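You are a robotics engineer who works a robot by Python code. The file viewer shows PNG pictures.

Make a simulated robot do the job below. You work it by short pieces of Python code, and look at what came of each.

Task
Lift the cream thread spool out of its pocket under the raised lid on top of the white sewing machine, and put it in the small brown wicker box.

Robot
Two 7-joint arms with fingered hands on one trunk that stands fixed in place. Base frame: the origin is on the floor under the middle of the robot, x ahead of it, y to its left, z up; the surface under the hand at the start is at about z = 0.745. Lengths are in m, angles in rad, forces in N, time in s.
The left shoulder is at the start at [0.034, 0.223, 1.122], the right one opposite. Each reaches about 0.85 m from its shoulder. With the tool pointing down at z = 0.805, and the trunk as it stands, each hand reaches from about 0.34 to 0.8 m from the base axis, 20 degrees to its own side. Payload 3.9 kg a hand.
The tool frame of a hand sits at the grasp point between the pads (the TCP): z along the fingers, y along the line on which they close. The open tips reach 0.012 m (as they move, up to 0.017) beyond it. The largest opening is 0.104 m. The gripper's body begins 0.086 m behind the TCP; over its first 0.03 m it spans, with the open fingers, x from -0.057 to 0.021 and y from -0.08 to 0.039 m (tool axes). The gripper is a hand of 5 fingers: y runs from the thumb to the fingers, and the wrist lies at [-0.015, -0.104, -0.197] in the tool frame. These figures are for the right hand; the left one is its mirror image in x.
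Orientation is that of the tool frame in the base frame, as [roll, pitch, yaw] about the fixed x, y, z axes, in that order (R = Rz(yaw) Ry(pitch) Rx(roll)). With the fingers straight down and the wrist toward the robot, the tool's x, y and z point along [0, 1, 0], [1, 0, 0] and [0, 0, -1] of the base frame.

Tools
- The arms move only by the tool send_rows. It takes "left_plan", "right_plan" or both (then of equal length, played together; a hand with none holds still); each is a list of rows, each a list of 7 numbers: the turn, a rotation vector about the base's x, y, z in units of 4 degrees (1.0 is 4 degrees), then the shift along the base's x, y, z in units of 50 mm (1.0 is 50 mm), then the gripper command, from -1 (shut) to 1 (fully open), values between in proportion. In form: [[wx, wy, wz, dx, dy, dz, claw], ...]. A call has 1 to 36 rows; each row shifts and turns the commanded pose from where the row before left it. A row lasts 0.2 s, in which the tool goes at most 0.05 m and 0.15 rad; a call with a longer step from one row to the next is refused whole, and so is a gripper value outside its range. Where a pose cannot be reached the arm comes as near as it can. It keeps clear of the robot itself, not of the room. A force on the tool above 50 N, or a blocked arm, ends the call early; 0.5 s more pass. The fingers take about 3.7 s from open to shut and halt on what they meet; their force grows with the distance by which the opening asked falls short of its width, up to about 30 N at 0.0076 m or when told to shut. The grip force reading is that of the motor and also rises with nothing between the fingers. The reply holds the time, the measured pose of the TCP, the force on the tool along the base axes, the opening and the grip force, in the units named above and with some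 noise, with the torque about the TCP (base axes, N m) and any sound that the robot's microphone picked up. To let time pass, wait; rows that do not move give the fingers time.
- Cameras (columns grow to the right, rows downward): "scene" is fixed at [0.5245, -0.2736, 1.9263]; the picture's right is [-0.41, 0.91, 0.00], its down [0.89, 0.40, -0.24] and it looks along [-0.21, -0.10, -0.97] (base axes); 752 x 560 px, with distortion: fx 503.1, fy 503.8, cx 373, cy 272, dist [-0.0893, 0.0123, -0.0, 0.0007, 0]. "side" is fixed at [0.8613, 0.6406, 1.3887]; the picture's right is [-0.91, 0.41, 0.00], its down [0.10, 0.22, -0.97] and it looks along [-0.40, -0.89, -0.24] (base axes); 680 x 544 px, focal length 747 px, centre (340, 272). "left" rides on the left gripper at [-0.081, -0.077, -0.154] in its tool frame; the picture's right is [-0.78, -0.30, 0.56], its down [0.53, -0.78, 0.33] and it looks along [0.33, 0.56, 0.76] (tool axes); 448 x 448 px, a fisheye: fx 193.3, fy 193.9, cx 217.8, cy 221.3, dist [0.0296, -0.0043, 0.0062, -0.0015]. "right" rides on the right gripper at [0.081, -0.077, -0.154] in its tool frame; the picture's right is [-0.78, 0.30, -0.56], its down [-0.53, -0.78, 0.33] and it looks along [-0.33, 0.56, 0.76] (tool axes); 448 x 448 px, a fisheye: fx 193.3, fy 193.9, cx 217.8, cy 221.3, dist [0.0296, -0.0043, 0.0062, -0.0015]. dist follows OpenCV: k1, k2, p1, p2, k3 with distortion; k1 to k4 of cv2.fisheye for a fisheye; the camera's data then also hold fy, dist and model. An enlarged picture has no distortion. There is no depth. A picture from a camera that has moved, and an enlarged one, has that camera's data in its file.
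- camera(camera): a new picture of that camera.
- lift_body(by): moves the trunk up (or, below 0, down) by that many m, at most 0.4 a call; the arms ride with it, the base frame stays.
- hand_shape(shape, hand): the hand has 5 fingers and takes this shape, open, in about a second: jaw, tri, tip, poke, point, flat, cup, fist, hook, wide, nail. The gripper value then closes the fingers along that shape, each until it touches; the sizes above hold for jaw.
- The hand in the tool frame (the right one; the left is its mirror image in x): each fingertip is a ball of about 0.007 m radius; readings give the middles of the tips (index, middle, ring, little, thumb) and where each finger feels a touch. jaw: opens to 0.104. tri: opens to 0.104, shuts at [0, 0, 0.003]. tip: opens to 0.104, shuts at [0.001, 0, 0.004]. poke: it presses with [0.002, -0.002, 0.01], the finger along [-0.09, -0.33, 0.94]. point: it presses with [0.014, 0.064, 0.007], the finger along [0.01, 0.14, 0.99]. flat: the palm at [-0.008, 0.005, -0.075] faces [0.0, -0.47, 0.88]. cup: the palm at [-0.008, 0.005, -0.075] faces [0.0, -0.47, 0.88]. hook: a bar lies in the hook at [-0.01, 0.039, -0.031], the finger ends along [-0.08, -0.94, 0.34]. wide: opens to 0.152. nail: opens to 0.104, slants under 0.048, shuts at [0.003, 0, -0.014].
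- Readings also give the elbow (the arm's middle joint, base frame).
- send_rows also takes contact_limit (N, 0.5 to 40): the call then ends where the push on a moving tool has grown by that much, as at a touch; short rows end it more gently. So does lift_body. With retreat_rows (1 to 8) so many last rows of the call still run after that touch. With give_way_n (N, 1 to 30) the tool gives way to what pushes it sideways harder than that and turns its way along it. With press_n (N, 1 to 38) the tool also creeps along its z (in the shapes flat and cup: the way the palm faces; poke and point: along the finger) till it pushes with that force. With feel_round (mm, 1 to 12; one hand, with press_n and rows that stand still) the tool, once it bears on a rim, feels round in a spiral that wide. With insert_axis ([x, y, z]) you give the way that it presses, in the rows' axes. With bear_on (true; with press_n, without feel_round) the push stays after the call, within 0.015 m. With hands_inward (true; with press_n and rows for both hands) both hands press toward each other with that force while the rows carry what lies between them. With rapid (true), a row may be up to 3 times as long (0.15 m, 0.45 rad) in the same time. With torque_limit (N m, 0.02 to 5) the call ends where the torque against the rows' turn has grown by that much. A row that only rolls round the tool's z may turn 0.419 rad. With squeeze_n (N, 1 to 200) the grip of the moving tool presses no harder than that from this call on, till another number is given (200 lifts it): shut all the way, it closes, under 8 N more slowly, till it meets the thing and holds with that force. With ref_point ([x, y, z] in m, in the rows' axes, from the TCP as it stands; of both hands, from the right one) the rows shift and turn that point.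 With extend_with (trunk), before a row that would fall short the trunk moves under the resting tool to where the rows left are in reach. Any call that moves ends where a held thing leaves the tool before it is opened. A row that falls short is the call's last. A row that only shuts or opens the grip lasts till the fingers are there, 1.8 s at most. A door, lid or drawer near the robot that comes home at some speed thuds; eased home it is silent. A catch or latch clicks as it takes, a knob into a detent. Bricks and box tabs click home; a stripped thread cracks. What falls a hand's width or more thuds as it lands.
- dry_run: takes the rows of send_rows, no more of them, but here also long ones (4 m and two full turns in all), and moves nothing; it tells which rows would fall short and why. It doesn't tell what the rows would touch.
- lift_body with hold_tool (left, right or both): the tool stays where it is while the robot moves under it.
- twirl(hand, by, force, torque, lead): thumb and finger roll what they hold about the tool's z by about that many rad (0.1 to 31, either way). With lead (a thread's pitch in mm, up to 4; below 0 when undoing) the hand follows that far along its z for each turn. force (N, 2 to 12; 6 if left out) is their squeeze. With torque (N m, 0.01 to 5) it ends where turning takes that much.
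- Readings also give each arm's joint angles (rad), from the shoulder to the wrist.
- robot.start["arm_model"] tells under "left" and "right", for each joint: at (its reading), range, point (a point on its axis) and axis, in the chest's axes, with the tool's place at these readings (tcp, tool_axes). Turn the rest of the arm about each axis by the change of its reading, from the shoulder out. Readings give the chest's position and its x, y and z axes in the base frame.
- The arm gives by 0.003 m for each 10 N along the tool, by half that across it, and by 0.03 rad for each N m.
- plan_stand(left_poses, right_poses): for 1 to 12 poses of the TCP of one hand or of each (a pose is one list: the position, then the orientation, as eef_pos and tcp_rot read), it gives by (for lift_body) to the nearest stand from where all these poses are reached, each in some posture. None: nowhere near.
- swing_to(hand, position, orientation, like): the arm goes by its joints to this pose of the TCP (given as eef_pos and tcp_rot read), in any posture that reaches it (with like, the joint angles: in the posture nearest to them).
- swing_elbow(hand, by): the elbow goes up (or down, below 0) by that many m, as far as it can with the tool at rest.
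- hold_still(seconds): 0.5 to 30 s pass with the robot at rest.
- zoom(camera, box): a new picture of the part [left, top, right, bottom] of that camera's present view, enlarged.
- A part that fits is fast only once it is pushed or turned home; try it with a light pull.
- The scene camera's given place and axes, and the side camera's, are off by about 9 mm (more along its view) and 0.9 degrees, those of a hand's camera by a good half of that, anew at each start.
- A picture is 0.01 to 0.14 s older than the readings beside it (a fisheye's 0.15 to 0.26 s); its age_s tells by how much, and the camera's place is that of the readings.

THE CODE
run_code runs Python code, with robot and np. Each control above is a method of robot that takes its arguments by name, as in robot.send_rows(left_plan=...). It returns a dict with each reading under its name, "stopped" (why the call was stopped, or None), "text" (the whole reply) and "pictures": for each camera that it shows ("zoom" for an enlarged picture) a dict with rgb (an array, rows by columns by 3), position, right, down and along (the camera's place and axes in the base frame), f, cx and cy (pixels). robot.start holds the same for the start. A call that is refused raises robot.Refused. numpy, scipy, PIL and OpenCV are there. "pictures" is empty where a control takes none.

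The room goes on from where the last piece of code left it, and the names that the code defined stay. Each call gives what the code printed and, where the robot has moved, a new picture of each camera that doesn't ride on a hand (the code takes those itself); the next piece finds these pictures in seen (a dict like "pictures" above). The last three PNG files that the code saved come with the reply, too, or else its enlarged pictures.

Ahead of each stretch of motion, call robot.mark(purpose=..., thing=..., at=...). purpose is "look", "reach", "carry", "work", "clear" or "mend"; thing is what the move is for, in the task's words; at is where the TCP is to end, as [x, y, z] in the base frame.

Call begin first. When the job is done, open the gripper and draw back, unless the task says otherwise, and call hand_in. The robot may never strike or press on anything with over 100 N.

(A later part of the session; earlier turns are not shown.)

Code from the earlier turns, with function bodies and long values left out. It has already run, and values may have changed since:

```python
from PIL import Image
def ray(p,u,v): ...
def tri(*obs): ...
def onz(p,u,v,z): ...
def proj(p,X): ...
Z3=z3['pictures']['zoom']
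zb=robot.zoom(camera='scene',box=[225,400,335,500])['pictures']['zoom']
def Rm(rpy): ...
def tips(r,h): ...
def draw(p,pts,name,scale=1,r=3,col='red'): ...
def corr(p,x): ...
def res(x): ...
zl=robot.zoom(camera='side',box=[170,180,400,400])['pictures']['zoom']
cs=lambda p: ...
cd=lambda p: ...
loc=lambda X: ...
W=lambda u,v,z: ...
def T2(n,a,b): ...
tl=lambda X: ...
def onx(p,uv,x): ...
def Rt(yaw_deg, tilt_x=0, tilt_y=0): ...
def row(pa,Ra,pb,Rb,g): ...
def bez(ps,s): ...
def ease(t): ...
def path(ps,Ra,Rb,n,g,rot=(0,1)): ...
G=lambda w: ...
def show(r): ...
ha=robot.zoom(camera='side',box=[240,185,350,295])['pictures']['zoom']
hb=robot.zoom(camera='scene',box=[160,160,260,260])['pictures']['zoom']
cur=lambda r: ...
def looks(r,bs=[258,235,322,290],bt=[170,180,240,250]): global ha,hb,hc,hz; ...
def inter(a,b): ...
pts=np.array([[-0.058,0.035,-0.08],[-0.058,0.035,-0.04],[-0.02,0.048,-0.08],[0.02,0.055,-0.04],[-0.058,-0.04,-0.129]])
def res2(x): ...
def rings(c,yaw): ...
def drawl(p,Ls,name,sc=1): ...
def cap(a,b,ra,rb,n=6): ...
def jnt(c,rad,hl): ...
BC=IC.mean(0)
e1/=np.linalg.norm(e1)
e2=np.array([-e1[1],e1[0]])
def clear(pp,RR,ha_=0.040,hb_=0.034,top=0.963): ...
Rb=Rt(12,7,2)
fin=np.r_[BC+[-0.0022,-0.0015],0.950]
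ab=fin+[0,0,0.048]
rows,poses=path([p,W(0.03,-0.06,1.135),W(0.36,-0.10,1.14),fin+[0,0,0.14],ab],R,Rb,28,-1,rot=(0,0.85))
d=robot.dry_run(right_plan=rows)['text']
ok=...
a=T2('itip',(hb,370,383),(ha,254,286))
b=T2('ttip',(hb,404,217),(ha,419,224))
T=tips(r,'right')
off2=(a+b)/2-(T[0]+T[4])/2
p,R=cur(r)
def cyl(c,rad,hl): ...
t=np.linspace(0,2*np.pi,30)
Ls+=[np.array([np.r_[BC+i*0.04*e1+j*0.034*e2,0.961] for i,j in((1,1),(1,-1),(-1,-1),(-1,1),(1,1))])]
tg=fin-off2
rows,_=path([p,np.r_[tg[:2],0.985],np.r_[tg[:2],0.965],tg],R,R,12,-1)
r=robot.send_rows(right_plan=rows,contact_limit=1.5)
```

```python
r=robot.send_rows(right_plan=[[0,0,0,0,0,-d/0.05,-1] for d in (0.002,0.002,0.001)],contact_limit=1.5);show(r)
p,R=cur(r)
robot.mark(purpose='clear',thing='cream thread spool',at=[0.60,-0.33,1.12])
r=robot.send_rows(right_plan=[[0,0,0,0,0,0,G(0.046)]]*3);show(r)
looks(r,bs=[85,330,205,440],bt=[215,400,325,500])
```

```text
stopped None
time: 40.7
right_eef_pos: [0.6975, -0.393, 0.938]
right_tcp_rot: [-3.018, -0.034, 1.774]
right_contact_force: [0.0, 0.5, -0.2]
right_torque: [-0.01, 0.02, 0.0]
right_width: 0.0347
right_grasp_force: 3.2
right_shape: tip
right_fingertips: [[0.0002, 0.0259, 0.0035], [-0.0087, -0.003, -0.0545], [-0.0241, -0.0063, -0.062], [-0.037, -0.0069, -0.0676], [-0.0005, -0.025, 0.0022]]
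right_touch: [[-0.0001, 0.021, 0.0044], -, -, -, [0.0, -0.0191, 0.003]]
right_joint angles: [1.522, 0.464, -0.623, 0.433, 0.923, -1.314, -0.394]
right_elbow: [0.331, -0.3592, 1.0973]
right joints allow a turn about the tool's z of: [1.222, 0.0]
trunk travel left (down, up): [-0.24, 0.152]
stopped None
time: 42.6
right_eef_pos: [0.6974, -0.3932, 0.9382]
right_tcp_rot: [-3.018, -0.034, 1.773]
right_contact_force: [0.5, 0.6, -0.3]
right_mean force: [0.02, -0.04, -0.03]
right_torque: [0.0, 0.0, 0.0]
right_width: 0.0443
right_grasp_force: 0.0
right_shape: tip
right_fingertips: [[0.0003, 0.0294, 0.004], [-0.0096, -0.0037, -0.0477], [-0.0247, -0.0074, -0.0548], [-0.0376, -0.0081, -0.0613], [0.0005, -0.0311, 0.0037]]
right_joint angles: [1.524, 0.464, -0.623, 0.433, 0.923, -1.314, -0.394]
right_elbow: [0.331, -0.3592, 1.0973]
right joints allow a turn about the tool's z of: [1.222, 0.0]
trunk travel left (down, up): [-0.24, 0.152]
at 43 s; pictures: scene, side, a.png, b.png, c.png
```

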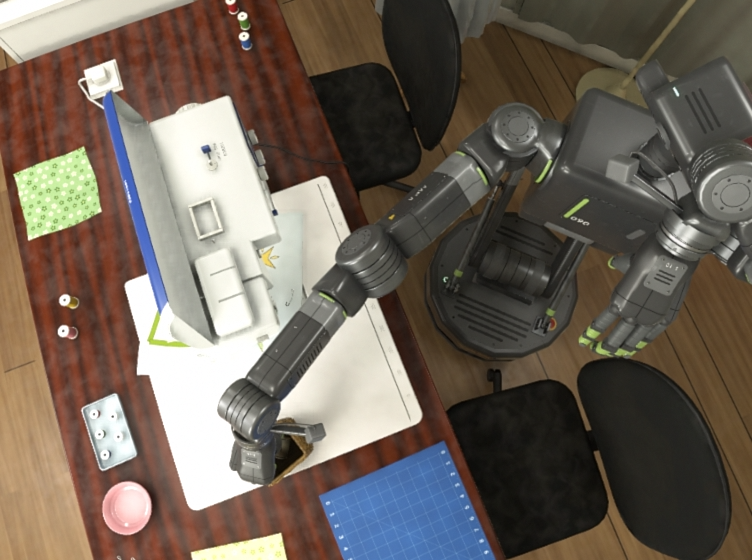

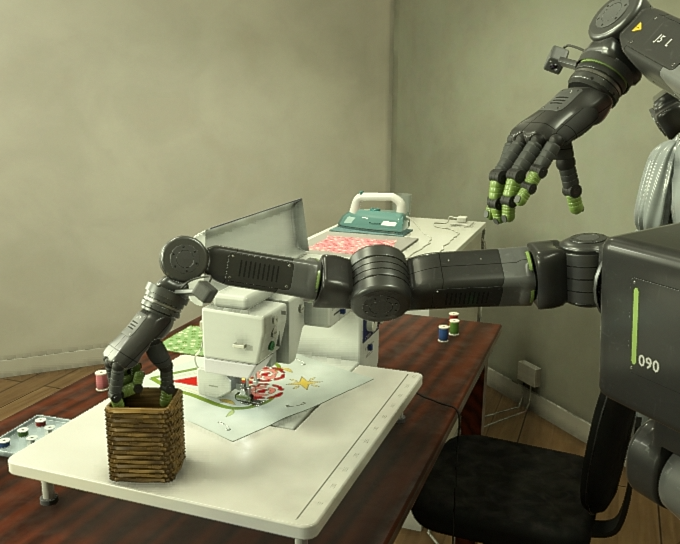

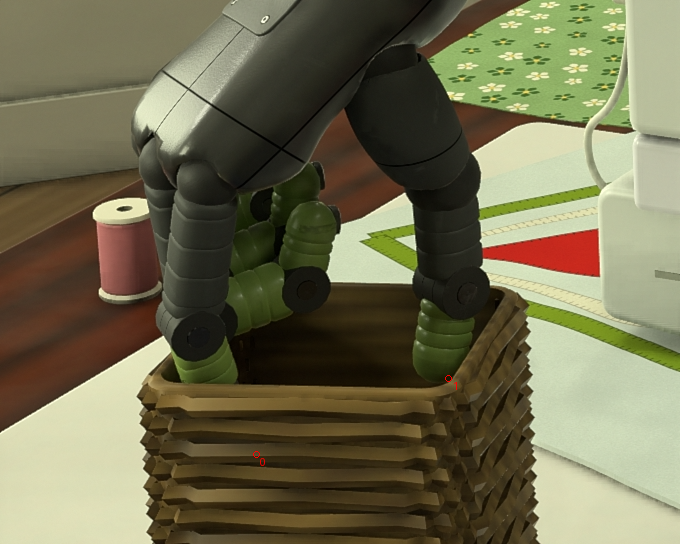

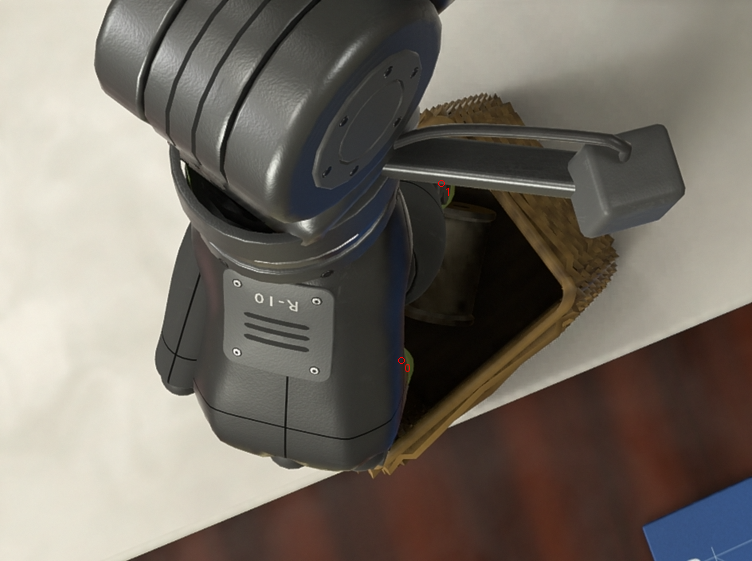

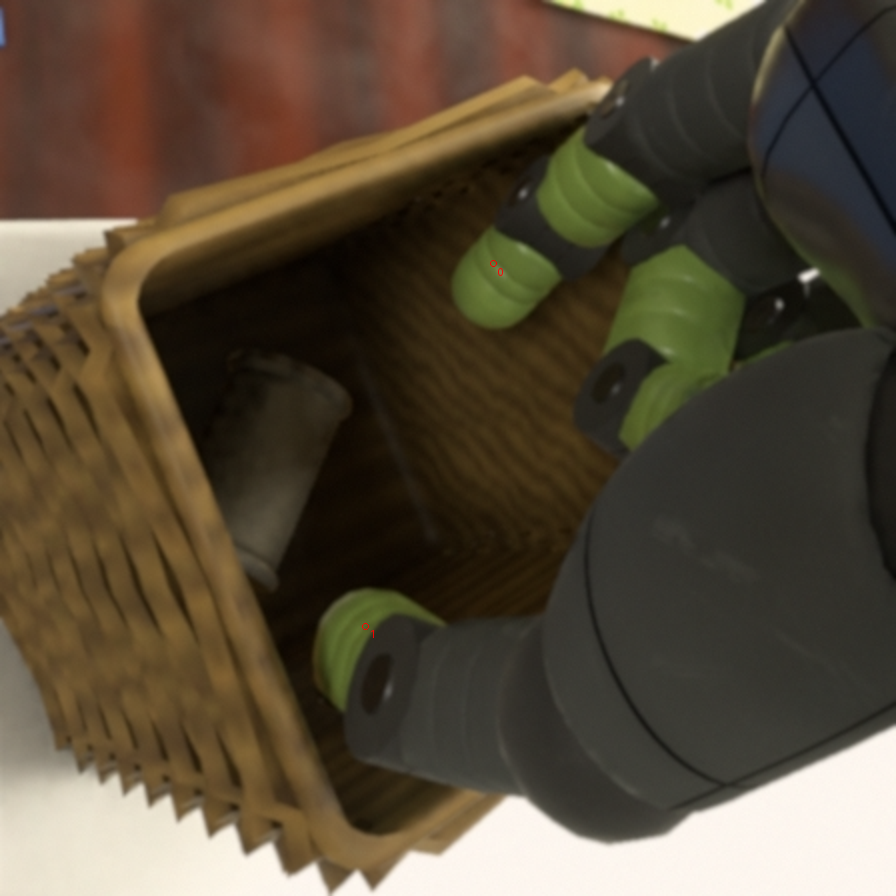

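```python
p,R=cur(r);end=np.array([0.60,-0.33,1.12])
rows,poses=path([p,p+[0,-0.002,0.04],p+[0,-0.002,0.08],p+[0,0,0.13],end],R,Rt(5),20,lambda t:G(0.046) if t<0.42 else min(1,G(0.046+(t-0.42)/0.45*0.058)),rot=(0.4,1))
print([np.round(pp-p,3) for pp,_ in poses[:9]])
d=robot.dry_run(right_plan=rows)['text'];print(d)
if d.startswith('every'):
    r=robot.send_rows(right_plan=rows);show(r)
f1=robot.zoom(camera='scene',box=[225,400,335,500])['pictures']['zoom']
f2=robot.zoom(camera='scene',box=[80,70,340,370])['pictures']['zoom']
f3=robot.zoom(camera='side',box=[170,180,400,400])['pictures']['zoom']
for n,a,b in(('a.png',zb,f1),('b.png',Z3,f2),('c.png',zl,f3)): Image.fromarray(np.hstack([a['rgb'],b['rgb']])).save(n)
```

```text
[array([-0.   , -0.   ,  0.001]), array([-0.   , -0.   ,  0.004]), array([-0.  , -0.  ,  0.01]), array([-0.   , -0.001,  0.017]), array([-0.   , -0.001,  0.025]), array([-0.   , -0.001,  0.035]), array([-0.001, -0.001,  0.046]), array([-0.001, -0.   ,  0.058]), array([-0.003,  0.001,  0.071])]
every row is in reach
right fingertips at the last pose, as now bent (base frame): [[0.631, -0.329, 1.116], [0.598, -0.341, 1.167], [0.596, -0.357, 1.175], [0.596, -0.369, 1.182], [0.57, -0.335, 1.117]]
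stopped None
time: 47.1
right_eef_pos: [0.5989, -0.332, 1.1211]
right_tcp_rot: [-3.138, -0.001, 1.662]
right_contact_force: [0.4, -0.2, -1.0]
right_torque: [-0.02, -0.02, -0.03]
right_width: 0.093
right_grasp_force: 0.0
right_shape: tip
right_fingertips: [[0.0003, 0.0587, 0.0019], [-0.0096, -0.0037, -0.0477], [-0.0247, -0.0074, -0.0548], [-0.0376, -0.0081, -0.0613], [0.0001, -0.0605, -0.0001]]
right_joint angles: [1.534, 0.695, -0.609, 1.335, 0.969, -1.763, 0.225]
right_elbow: [0.2944, -0.4207, 1.1054]
right joints allow a turn about the tool's z of: [1.92, -1.222]
trunk travel left (down, up): [-0.24, 0.152]
at 47 s; pictures: scene, side, a.png, b.png, c.png
```

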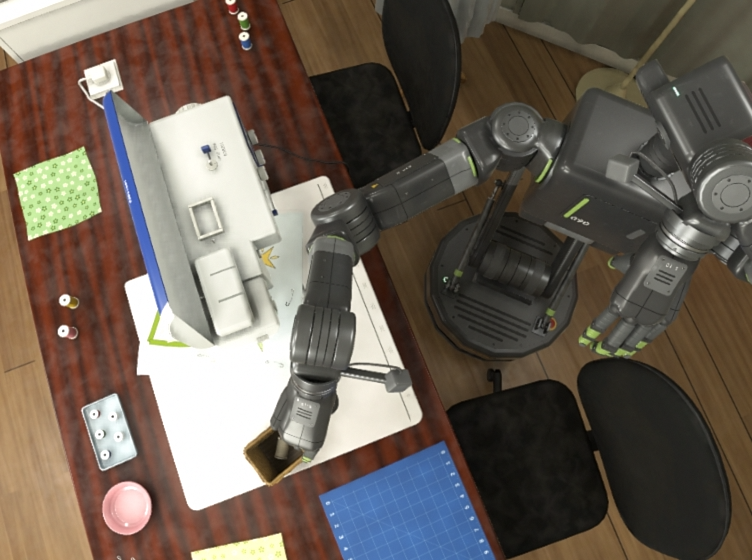

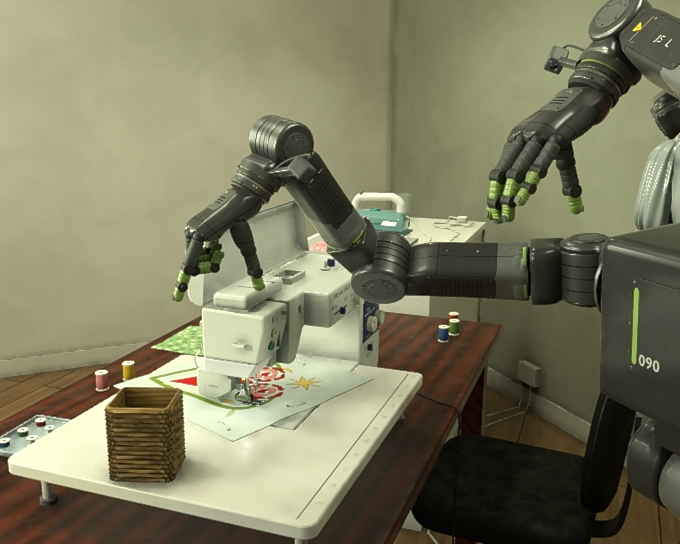

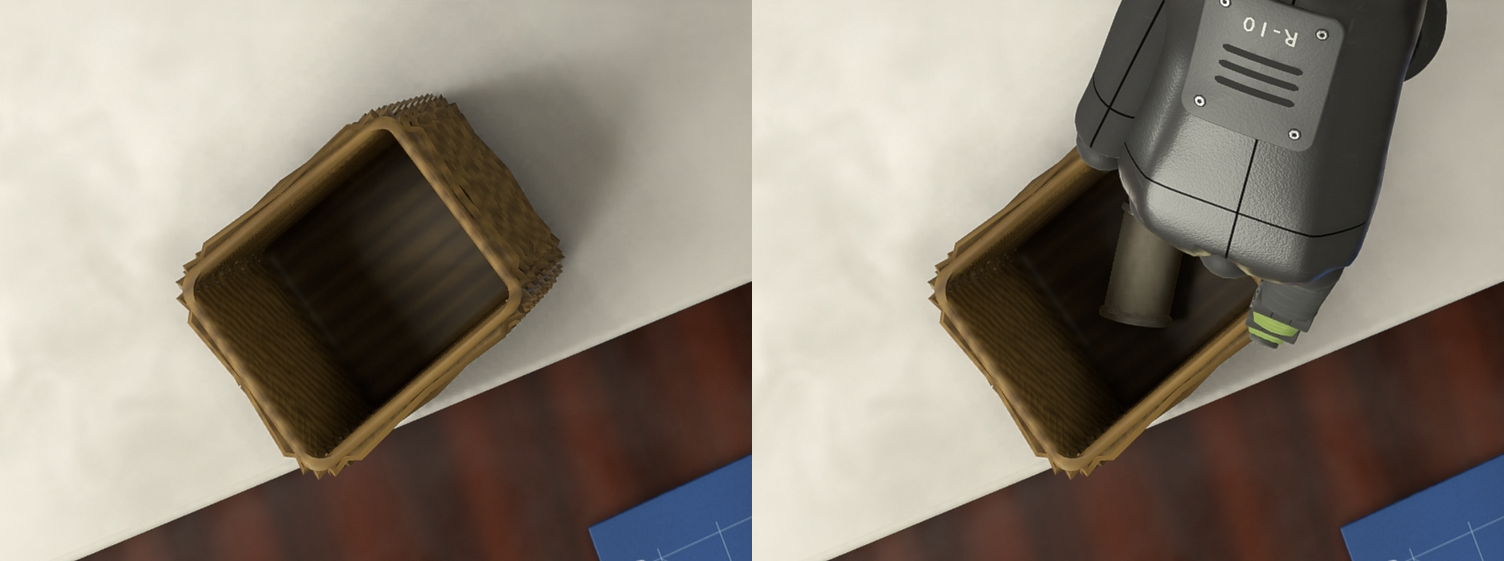

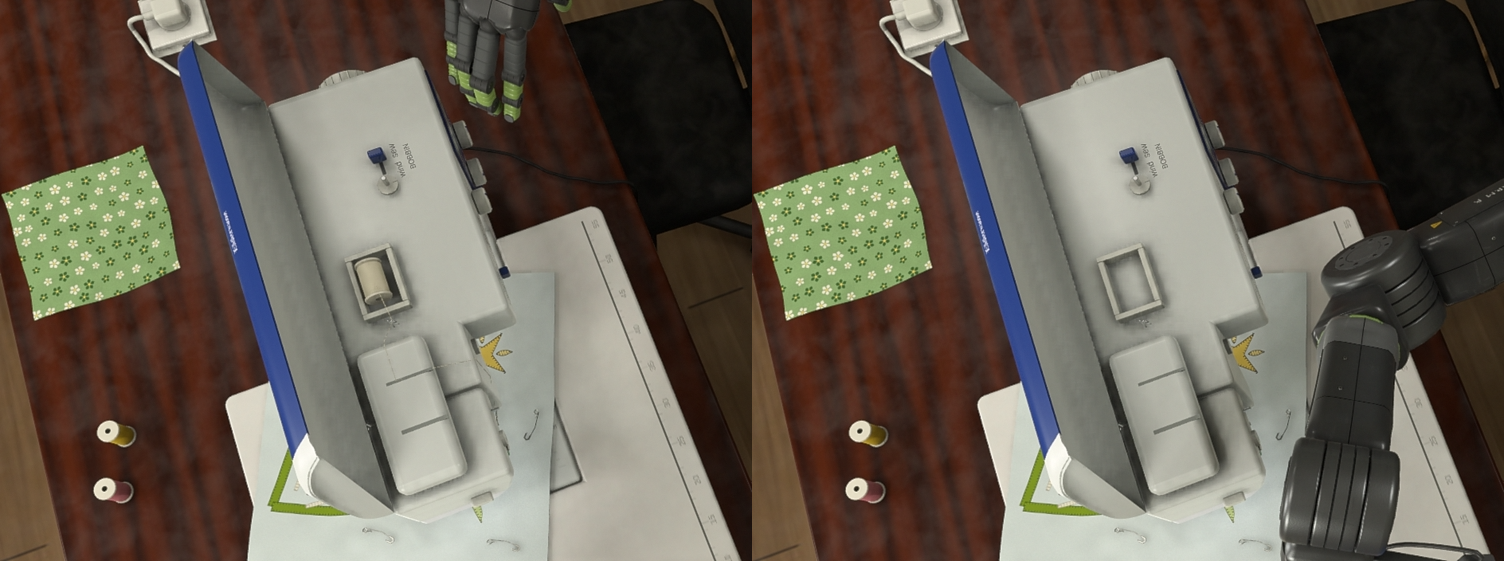

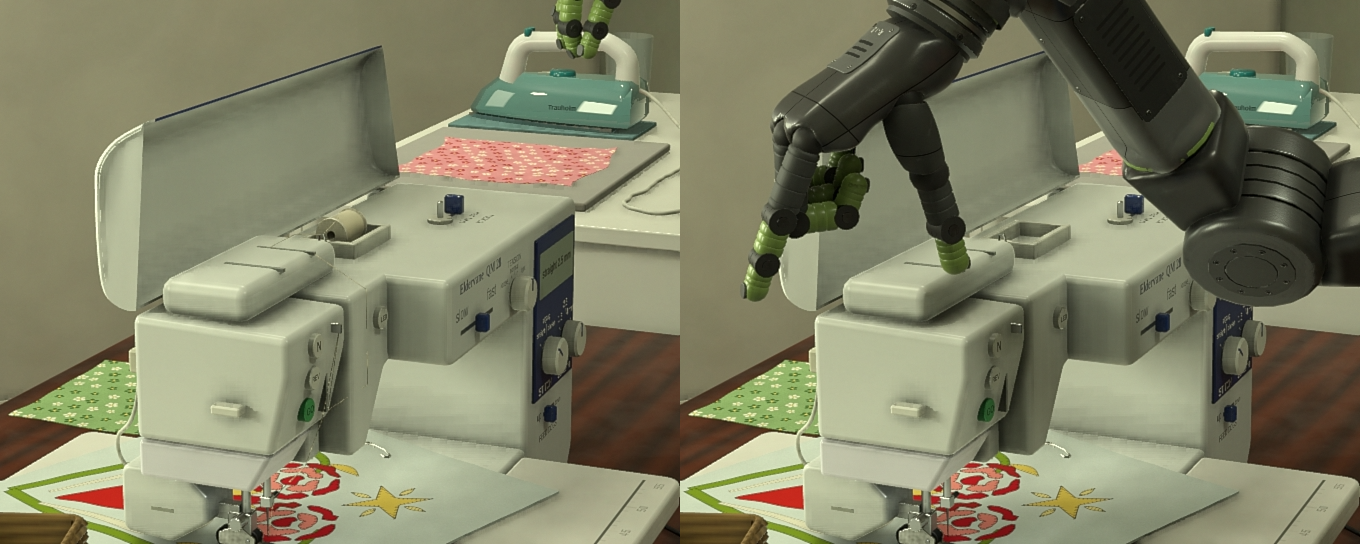

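Request:
hand_in()

```text
Handed in.
```

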